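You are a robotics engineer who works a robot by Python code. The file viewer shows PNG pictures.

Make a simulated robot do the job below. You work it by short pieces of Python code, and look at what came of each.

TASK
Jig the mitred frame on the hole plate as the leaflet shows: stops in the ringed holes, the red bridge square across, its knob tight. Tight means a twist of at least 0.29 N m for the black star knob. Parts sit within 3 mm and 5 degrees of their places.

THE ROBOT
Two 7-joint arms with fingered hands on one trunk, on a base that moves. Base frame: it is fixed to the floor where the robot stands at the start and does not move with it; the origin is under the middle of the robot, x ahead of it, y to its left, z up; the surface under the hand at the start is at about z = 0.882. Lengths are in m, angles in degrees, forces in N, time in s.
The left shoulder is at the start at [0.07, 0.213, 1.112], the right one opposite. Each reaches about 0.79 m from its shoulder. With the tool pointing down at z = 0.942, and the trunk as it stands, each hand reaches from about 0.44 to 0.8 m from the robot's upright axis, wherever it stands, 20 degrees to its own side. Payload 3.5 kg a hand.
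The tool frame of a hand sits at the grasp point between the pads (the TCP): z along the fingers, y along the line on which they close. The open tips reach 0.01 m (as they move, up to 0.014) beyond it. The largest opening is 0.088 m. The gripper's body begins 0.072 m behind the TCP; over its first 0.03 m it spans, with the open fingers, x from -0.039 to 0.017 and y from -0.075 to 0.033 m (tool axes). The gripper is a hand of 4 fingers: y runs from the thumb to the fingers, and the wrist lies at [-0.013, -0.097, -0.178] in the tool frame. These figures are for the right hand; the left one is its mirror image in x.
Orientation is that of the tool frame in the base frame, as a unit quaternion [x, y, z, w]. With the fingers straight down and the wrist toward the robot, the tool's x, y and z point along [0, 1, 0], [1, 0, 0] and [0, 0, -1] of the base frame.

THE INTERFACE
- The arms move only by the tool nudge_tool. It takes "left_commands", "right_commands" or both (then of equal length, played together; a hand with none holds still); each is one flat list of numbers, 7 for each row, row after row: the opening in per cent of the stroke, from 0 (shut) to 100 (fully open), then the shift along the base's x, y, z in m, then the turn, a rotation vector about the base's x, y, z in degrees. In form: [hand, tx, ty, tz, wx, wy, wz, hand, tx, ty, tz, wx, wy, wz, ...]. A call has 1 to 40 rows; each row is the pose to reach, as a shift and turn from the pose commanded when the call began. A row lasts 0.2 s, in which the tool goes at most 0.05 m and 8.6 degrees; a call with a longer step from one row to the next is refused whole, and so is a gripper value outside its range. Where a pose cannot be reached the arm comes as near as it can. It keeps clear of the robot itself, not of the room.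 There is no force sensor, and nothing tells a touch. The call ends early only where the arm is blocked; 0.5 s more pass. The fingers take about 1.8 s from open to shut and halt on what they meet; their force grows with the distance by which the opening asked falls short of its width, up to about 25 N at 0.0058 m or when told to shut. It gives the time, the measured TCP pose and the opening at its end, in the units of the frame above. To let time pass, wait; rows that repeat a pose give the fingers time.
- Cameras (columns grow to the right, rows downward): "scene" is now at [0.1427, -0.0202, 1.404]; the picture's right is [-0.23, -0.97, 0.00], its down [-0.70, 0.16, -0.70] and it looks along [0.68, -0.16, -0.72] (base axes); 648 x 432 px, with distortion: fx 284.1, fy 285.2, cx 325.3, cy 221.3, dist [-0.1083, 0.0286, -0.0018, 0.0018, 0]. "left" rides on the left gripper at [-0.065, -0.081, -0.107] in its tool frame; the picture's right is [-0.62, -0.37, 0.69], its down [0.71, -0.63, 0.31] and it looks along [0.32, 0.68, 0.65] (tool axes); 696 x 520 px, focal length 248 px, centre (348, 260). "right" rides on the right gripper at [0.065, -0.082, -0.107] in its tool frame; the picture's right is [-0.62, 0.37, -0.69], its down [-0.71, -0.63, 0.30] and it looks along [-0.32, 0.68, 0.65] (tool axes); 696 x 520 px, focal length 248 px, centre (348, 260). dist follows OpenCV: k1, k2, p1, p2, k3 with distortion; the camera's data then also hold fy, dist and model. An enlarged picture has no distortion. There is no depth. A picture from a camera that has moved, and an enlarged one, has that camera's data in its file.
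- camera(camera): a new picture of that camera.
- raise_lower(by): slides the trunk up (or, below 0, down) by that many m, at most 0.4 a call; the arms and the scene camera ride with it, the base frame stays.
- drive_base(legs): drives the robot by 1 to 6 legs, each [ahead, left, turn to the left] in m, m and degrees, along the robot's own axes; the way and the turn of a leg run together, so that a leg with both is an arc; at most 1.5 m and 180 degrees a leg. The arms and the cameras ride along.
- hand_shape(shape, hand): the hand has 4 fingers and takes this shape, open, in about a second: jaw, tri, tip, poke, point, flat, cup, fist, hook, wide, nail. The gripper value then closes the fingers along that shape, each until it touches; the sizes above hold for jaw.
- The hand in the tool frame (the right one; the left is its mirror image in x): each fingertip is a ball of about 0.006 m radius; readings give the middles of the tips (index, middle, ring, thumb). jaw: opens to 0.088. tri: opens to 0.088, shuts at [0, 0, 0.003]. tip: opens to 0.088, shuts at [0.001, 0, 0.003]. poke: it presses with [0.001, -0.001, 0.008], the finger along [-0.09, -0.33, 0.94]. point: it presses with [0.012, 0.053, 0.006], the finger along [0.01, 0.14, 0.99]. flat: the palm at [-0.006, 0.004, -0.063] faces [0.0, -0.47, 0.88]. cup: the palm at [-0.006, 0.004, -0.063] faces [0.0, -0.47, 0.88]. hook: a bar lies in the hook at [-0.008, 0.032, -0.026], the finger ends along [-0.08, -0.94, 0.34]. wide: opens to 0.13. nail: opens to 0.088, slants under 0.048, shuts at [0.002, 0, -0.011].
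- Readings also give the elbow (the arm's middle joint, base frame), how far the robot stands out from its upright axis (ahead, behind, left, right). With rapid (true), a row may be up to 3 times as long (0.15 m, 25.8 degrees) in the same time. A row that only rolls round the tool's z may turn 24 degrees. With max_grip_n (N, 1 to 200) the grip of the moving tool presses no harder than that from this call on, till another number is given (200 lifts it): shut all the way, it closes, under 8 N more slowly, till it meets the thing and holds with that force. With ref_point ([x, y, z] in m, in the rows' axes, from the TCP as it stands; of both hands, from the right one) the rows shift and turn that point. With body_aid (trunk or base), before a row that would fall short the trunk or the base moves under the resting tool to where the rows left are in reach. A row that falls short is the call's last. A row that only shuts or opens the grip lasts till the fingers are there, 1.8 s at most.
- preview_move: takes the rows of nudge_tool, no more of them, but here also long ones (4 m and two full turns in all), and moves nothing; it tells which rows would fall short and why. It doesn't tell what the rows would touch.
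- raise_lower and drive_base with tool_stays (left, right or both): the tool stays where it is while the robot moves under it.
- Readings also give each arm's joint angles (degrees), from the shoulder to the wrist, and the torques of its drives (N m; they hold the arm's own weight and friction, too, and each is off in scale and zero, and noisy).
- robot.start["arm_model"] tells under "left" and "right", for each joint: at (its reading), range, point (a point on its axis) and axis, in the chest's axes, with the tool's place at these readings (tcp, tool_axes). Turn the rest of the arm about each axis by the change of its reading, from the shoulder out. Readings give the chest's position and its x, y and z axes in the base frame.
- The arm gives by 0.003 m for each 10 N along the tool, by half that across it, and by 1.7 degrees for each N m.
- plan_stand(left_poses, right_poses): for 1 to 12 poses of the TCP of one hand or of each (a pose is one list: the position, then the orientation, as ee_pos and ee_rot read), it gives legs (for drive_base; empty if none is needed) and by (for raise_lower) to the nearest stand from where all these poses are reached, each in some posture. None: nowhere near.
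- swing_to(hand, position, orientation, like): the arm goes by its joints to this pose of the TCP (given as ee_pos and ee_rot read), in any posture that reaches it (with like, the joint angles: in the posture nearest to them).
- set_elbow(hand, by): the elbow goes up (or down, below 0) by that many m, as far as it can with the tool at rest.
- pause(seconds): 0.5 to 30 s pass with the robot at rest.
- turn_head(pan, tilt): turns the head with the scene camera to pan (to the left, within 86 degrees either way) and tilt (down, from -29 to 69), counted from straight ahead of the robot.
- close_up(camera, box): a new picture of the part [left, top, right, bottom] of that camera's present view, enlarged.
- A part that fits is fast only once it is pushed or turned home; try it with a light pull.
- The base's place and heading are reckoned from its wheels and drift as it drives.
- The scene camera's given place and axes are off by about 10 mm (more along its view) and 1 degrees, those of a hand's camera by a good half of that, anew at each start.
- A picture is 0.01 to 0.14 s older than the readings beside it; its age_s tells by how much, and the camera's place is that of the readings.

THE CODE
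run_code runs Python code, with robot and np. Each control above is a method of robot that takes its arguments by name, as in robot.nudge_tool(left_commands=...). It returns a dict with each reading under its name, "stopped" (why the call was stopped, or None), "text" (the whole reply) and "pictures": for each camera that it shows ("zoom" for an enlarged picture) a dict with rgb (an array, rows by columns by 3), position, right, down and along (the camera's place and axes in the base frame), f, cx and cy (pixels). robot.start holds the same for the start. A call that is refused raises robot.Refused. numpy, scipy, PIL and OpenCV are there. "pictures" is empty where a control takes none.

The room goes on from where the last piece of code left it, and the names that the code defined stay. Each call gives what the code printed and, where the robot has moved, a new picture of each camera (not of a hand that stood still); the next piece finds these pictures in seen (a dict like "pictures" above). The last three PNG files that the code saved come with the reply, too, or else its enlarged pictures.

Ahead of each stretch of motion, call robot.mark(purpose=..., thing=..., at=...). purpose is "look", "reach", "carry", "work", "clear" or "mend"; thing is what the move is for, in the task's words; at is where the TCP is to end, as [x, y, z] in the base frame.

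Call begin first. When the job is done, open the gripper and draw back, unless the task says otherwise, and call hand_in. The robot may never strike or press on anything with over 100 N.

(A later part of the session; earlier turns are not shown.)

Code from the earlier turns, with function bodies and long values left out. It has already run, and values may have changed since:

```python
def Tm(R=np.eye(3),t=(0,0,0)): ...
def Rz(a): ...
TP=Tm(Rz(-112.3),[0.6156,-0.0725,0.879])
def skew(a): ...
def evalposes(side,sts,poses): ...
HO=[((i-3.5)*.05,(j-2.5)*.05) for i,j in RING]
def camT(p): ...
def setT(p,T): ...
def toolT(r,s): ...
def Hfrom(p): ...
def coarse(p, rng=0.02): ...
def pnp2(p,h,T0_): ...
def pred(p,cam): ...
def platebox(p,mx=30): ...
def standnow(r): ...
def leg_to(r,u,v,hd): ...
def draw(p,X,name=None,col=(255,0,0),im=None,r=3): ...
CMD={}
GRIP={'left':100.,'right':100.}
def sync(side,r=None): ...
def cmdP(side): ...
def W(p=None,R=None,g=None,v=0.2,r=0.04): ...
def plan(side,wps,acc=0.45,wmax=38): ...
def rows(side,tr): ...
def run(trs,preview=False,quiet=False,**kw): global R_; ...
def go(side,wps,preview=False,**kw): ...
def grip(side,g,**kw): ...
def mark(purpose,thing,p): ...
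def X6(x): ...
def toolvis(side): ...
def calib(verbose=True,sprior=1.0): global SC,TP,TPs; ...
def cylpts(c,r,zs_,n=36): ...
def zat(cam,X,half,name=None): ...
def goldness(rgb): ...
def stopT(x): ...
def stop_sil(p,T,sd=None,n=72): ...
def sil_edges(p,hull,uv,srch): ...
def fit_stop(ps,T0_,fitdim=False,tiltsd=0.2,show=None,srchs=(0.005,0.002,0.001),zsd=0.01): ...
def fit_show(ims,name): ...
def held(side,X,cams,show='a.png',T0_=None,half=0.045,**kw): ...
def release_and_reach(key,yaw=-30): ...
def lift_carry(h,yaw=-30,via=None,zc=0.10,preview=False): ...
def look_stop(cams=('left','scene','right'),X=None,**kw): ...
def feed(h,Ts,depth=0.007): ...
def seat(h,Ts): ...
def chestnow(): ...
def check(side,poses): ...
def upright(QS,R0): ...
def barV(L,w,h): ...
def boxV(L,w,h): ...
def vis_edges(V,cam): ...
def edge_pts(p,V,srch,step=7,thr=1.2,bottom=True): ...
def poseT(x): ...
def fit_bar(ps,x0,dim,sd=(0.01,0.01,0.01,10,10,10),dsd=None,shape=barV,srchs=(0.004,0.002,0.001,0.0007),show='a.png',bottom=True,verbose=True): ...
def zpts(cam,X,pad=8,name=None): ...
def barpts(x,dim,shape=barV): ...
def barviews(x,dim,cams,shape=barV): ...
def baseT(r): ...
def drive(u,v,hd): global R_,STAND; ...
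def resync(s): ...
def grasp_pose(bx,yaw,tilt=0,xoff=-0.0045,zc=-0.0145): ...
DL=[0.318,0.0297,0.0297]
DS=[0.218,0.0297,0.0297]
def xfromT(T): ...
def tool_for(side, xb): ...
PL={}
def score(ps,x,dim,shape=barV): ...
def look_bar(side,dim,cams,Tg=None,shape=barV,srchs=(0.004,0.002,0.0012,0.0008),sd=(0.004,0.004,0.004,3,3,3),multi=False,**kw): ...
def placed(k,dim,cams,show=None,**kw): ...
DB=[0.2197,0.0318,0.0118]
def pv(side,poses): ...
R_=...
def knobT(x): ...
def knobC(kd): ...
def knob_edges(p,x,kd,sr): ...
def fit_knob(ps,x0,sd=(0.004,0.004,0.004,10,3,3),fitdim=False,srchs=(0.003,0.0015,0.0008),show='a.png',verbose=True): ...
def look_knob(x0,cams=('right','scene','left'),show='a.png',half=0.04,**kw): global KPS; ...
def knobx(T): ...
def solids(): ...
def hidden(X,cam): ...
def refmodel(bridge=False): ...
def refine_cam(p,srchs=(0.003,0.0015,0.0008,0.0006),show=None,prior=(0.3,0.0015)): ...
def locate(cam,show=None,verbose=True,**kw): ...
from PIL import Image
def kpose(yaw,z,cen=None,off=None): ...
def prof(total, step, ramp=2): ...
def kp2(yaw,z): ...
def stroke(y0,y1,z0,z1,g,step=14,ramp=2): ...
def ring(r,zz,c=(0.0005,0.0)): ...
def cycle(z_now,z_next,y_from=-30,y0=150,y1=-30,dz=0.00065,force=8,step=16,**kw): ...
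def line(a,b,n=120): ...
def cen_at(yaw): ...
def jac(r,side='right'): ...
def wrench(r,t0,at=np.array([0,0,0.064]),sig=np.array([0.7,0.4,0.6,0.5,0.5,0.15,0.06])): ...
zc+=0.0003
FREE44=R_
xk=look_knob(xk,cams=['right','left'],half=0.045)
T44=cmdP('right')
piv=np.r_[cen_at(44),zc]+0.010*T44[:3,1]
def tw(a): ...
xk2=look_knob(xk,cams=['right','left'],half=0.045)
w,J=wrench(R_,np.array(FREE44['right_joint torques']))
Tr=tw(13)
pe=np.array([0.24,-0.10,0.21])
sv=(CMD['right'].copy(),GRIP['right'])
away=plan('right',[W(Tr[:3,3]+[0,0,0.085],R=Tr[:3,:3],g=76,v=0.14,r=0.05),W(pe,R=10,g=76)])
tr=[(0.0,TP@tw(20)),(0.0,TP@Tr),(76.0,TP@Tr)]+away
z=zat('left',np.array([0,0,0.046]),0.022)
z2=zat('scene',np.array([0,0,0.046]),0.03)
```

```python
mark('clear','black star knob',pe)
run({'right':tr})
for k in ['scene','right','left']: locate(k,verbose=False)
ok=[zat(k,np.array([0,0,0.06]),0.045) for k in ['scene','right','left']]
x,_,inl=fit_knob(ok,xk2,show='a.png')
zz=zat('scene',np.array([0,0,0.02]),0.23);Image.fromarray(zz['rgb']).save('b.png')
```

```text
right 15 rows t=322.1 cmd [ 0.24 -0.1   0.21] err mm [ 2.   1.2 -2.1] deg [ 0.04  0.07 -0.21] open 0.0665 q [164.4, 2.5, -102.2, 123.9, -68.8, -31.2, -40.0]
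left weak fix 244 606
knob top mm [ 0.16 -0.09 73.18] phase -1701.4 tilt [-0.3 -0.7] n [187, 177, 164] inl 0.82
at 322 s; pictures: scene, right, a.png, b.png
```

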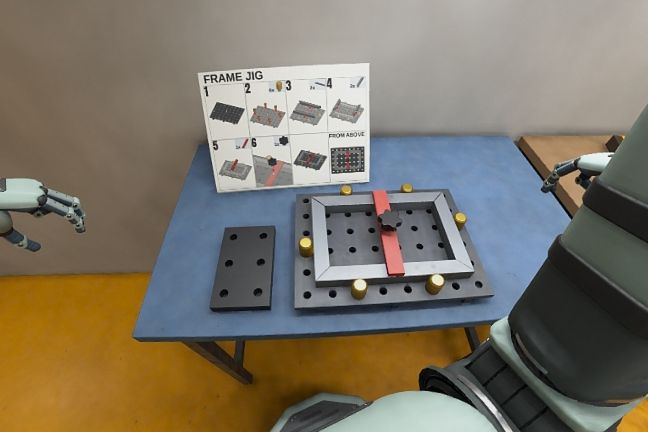

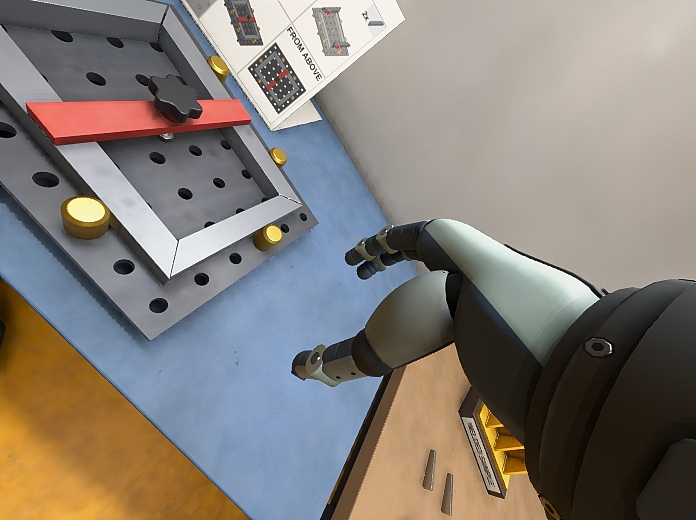

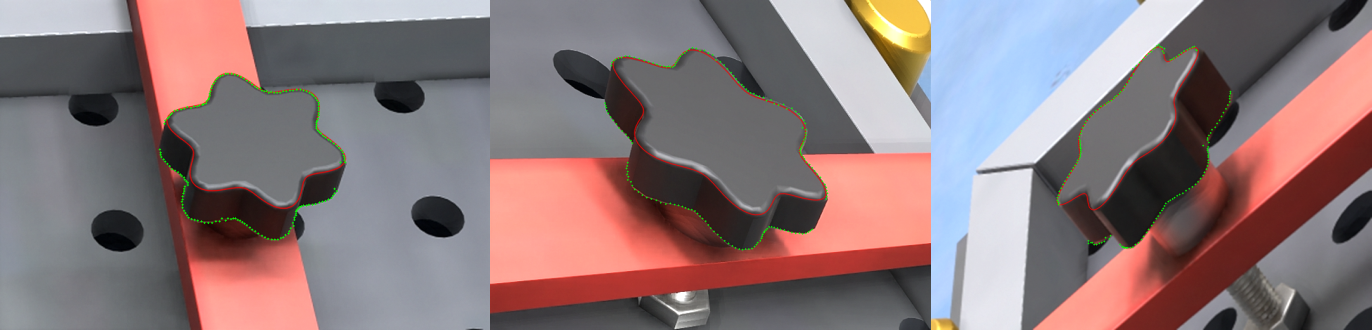

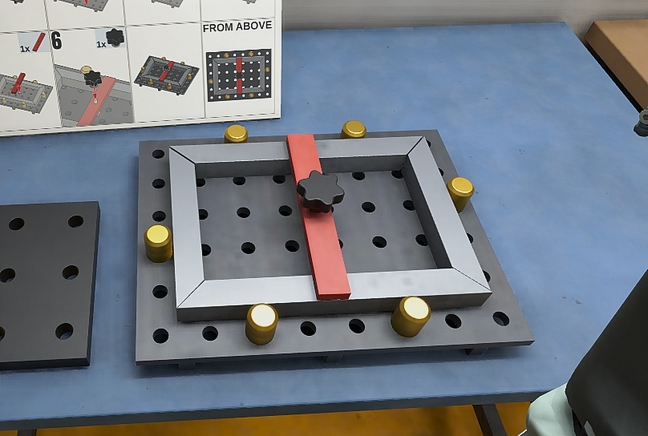

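```python
old={k:np.array(v).copy() for k,v in PL.items()}
for k,d in [('D',DL),('E',DL),('C',DS),('A',DS)]:
    print(k,'before',(old[k][:3]*1000).round(1),round(old[k][3],2))
    try: placed(k,d,['scene','right'])
    except Exception as e: print('err',e)
o=fit_bar(barviews(PL['B'],DB,['scene','right'],boxV),PL['B'],DB,shape=boxV)
z=robot.close_up(camera='scene',box=[318,128,378,180])['pictures']['zoom']['rgb'];Image.fromarray(z).save('b.png')
print(HO)
zz=zat('scene',np.array([0,0,0.02]),0.21);im=zz['rgb'].copy()
Image.fromarray(im).resize((1296,864),Image.LANCZOS).save('c.png')
```

```text
D before [-0.7 95.1  0.1] 0.04
pos mm [-0.6 95.1  0. ] yaw,pitch,roll [-0.04 -0.06  0.05] dim [318.   29.7  29.7] | sd [0.08 0.09 0.09 0.04 0.04 0.05] n [259, 230] inl 0.86
E before [  0.3 -95.4  -0.1] -179.91
pos mm [  0.5 -95.2  -0.4] yaw,pitch,roll [-179.93   -0.01   -0.  ] dim [318.   29.7  29.7] | sd [0.09 0.06 0.13 0.03 0.04 0.05] n [250, 195] inl 0.89
C before [-144.2   -0.9   -0.2] 90.68
pos mm [-144.2   -0.8   -0.1] yaw,pitch,roll [90.72  0.03  0.03] dim [218.   29.7  29.7] | sd [0.05 0.09 0.06 0.04 0.04 0.05] n [129, 213] inl 0.97
A before [144.4  -0.2   0.1] -90.3
pos mm [144.7   0.3  -0.3] yaw,pitch,roll [-90.31   0.09   0.04] dim [218.   29.7  29.7] | sd [0.03 0.09 0.06 0.02 0.04 0.05] n [180, 294] inl 0.90
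pos mm [-0.6  0.3 30. ] yaw,pitch,roll [89.09  0.01 -0.02] dim [219.7  31.8  11.8] | sd [0.04 0.05 0.05 0.02 0.03 0.17] n [196, 286] inl 0.98
[(-0.07500000000000001, -0.125), (0.07500000000000001, -0.125), (-0.17500000000000002, -0.025), (0.17500000000000002, 0.025), (-0.07500000000000001, 0.125), (0.07500000000000001, 0.125)]
at 322 s; pictures: a.png, b.png, c.png
```

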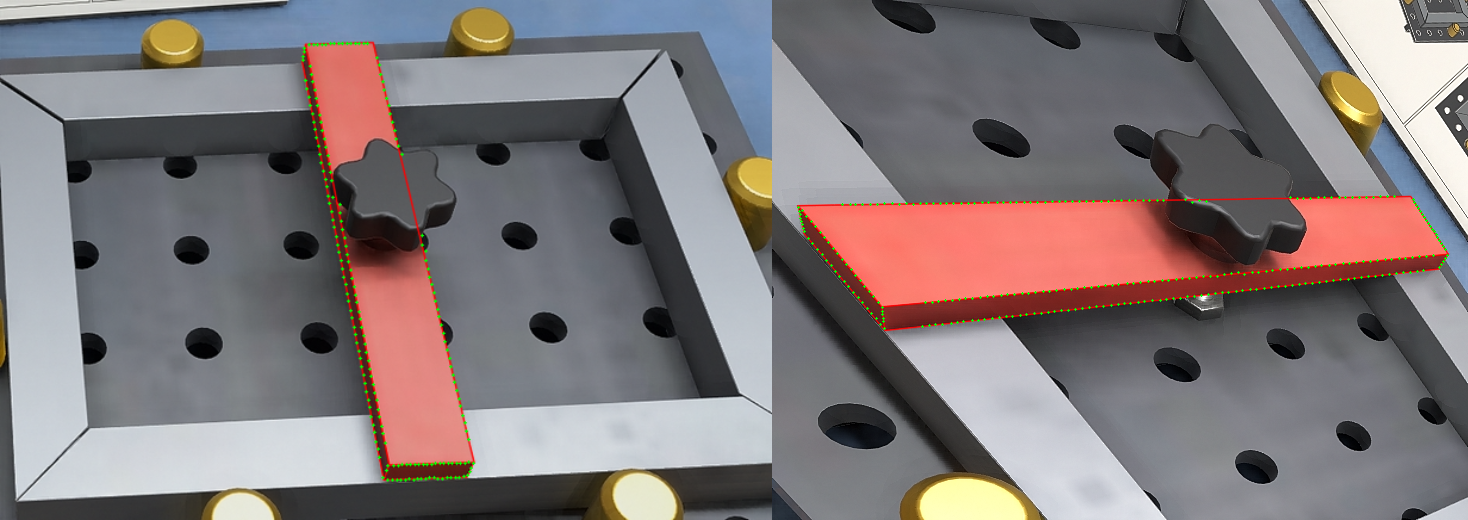

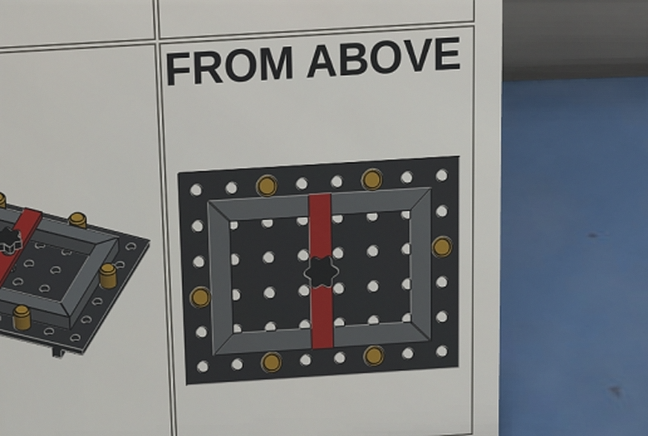

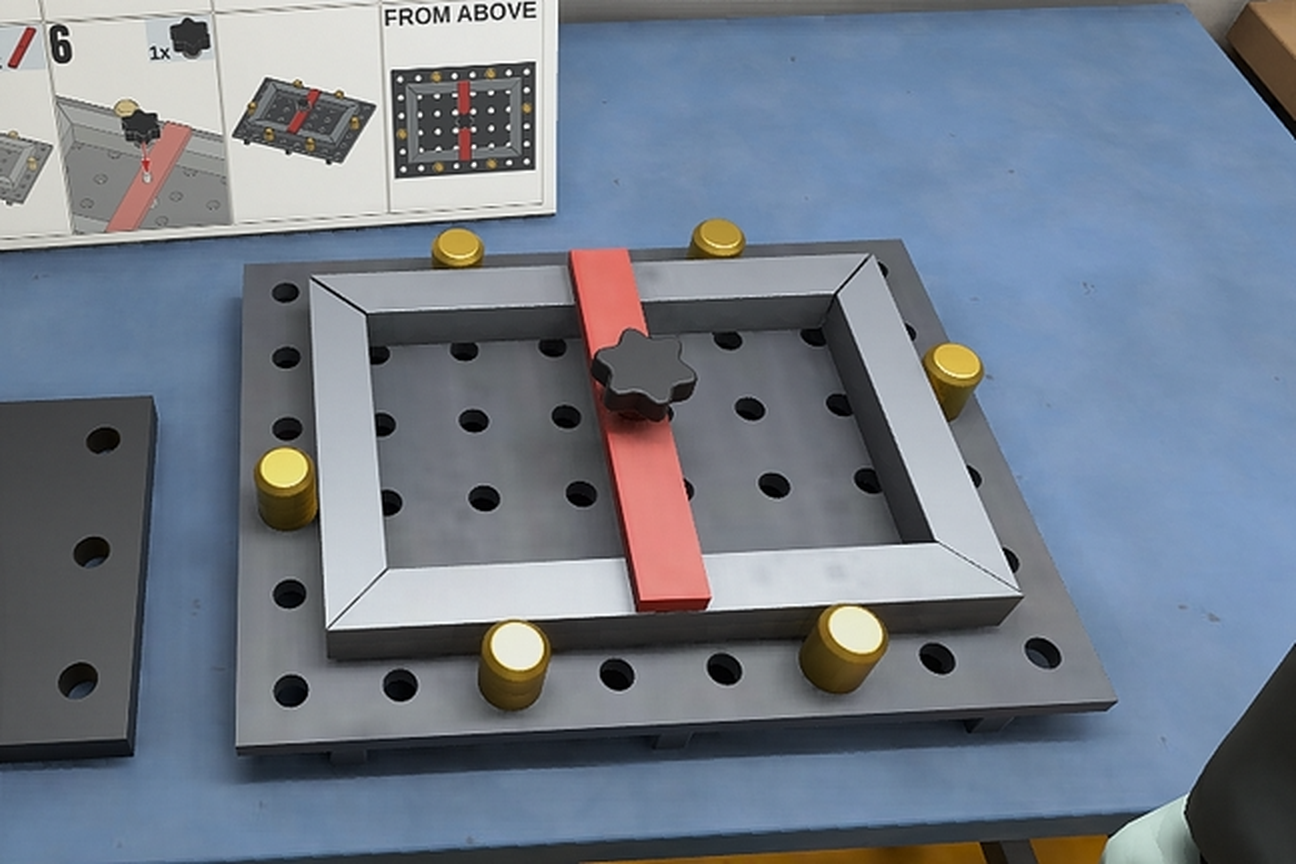

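Request:
hand_in()

```text
Handed in.
```

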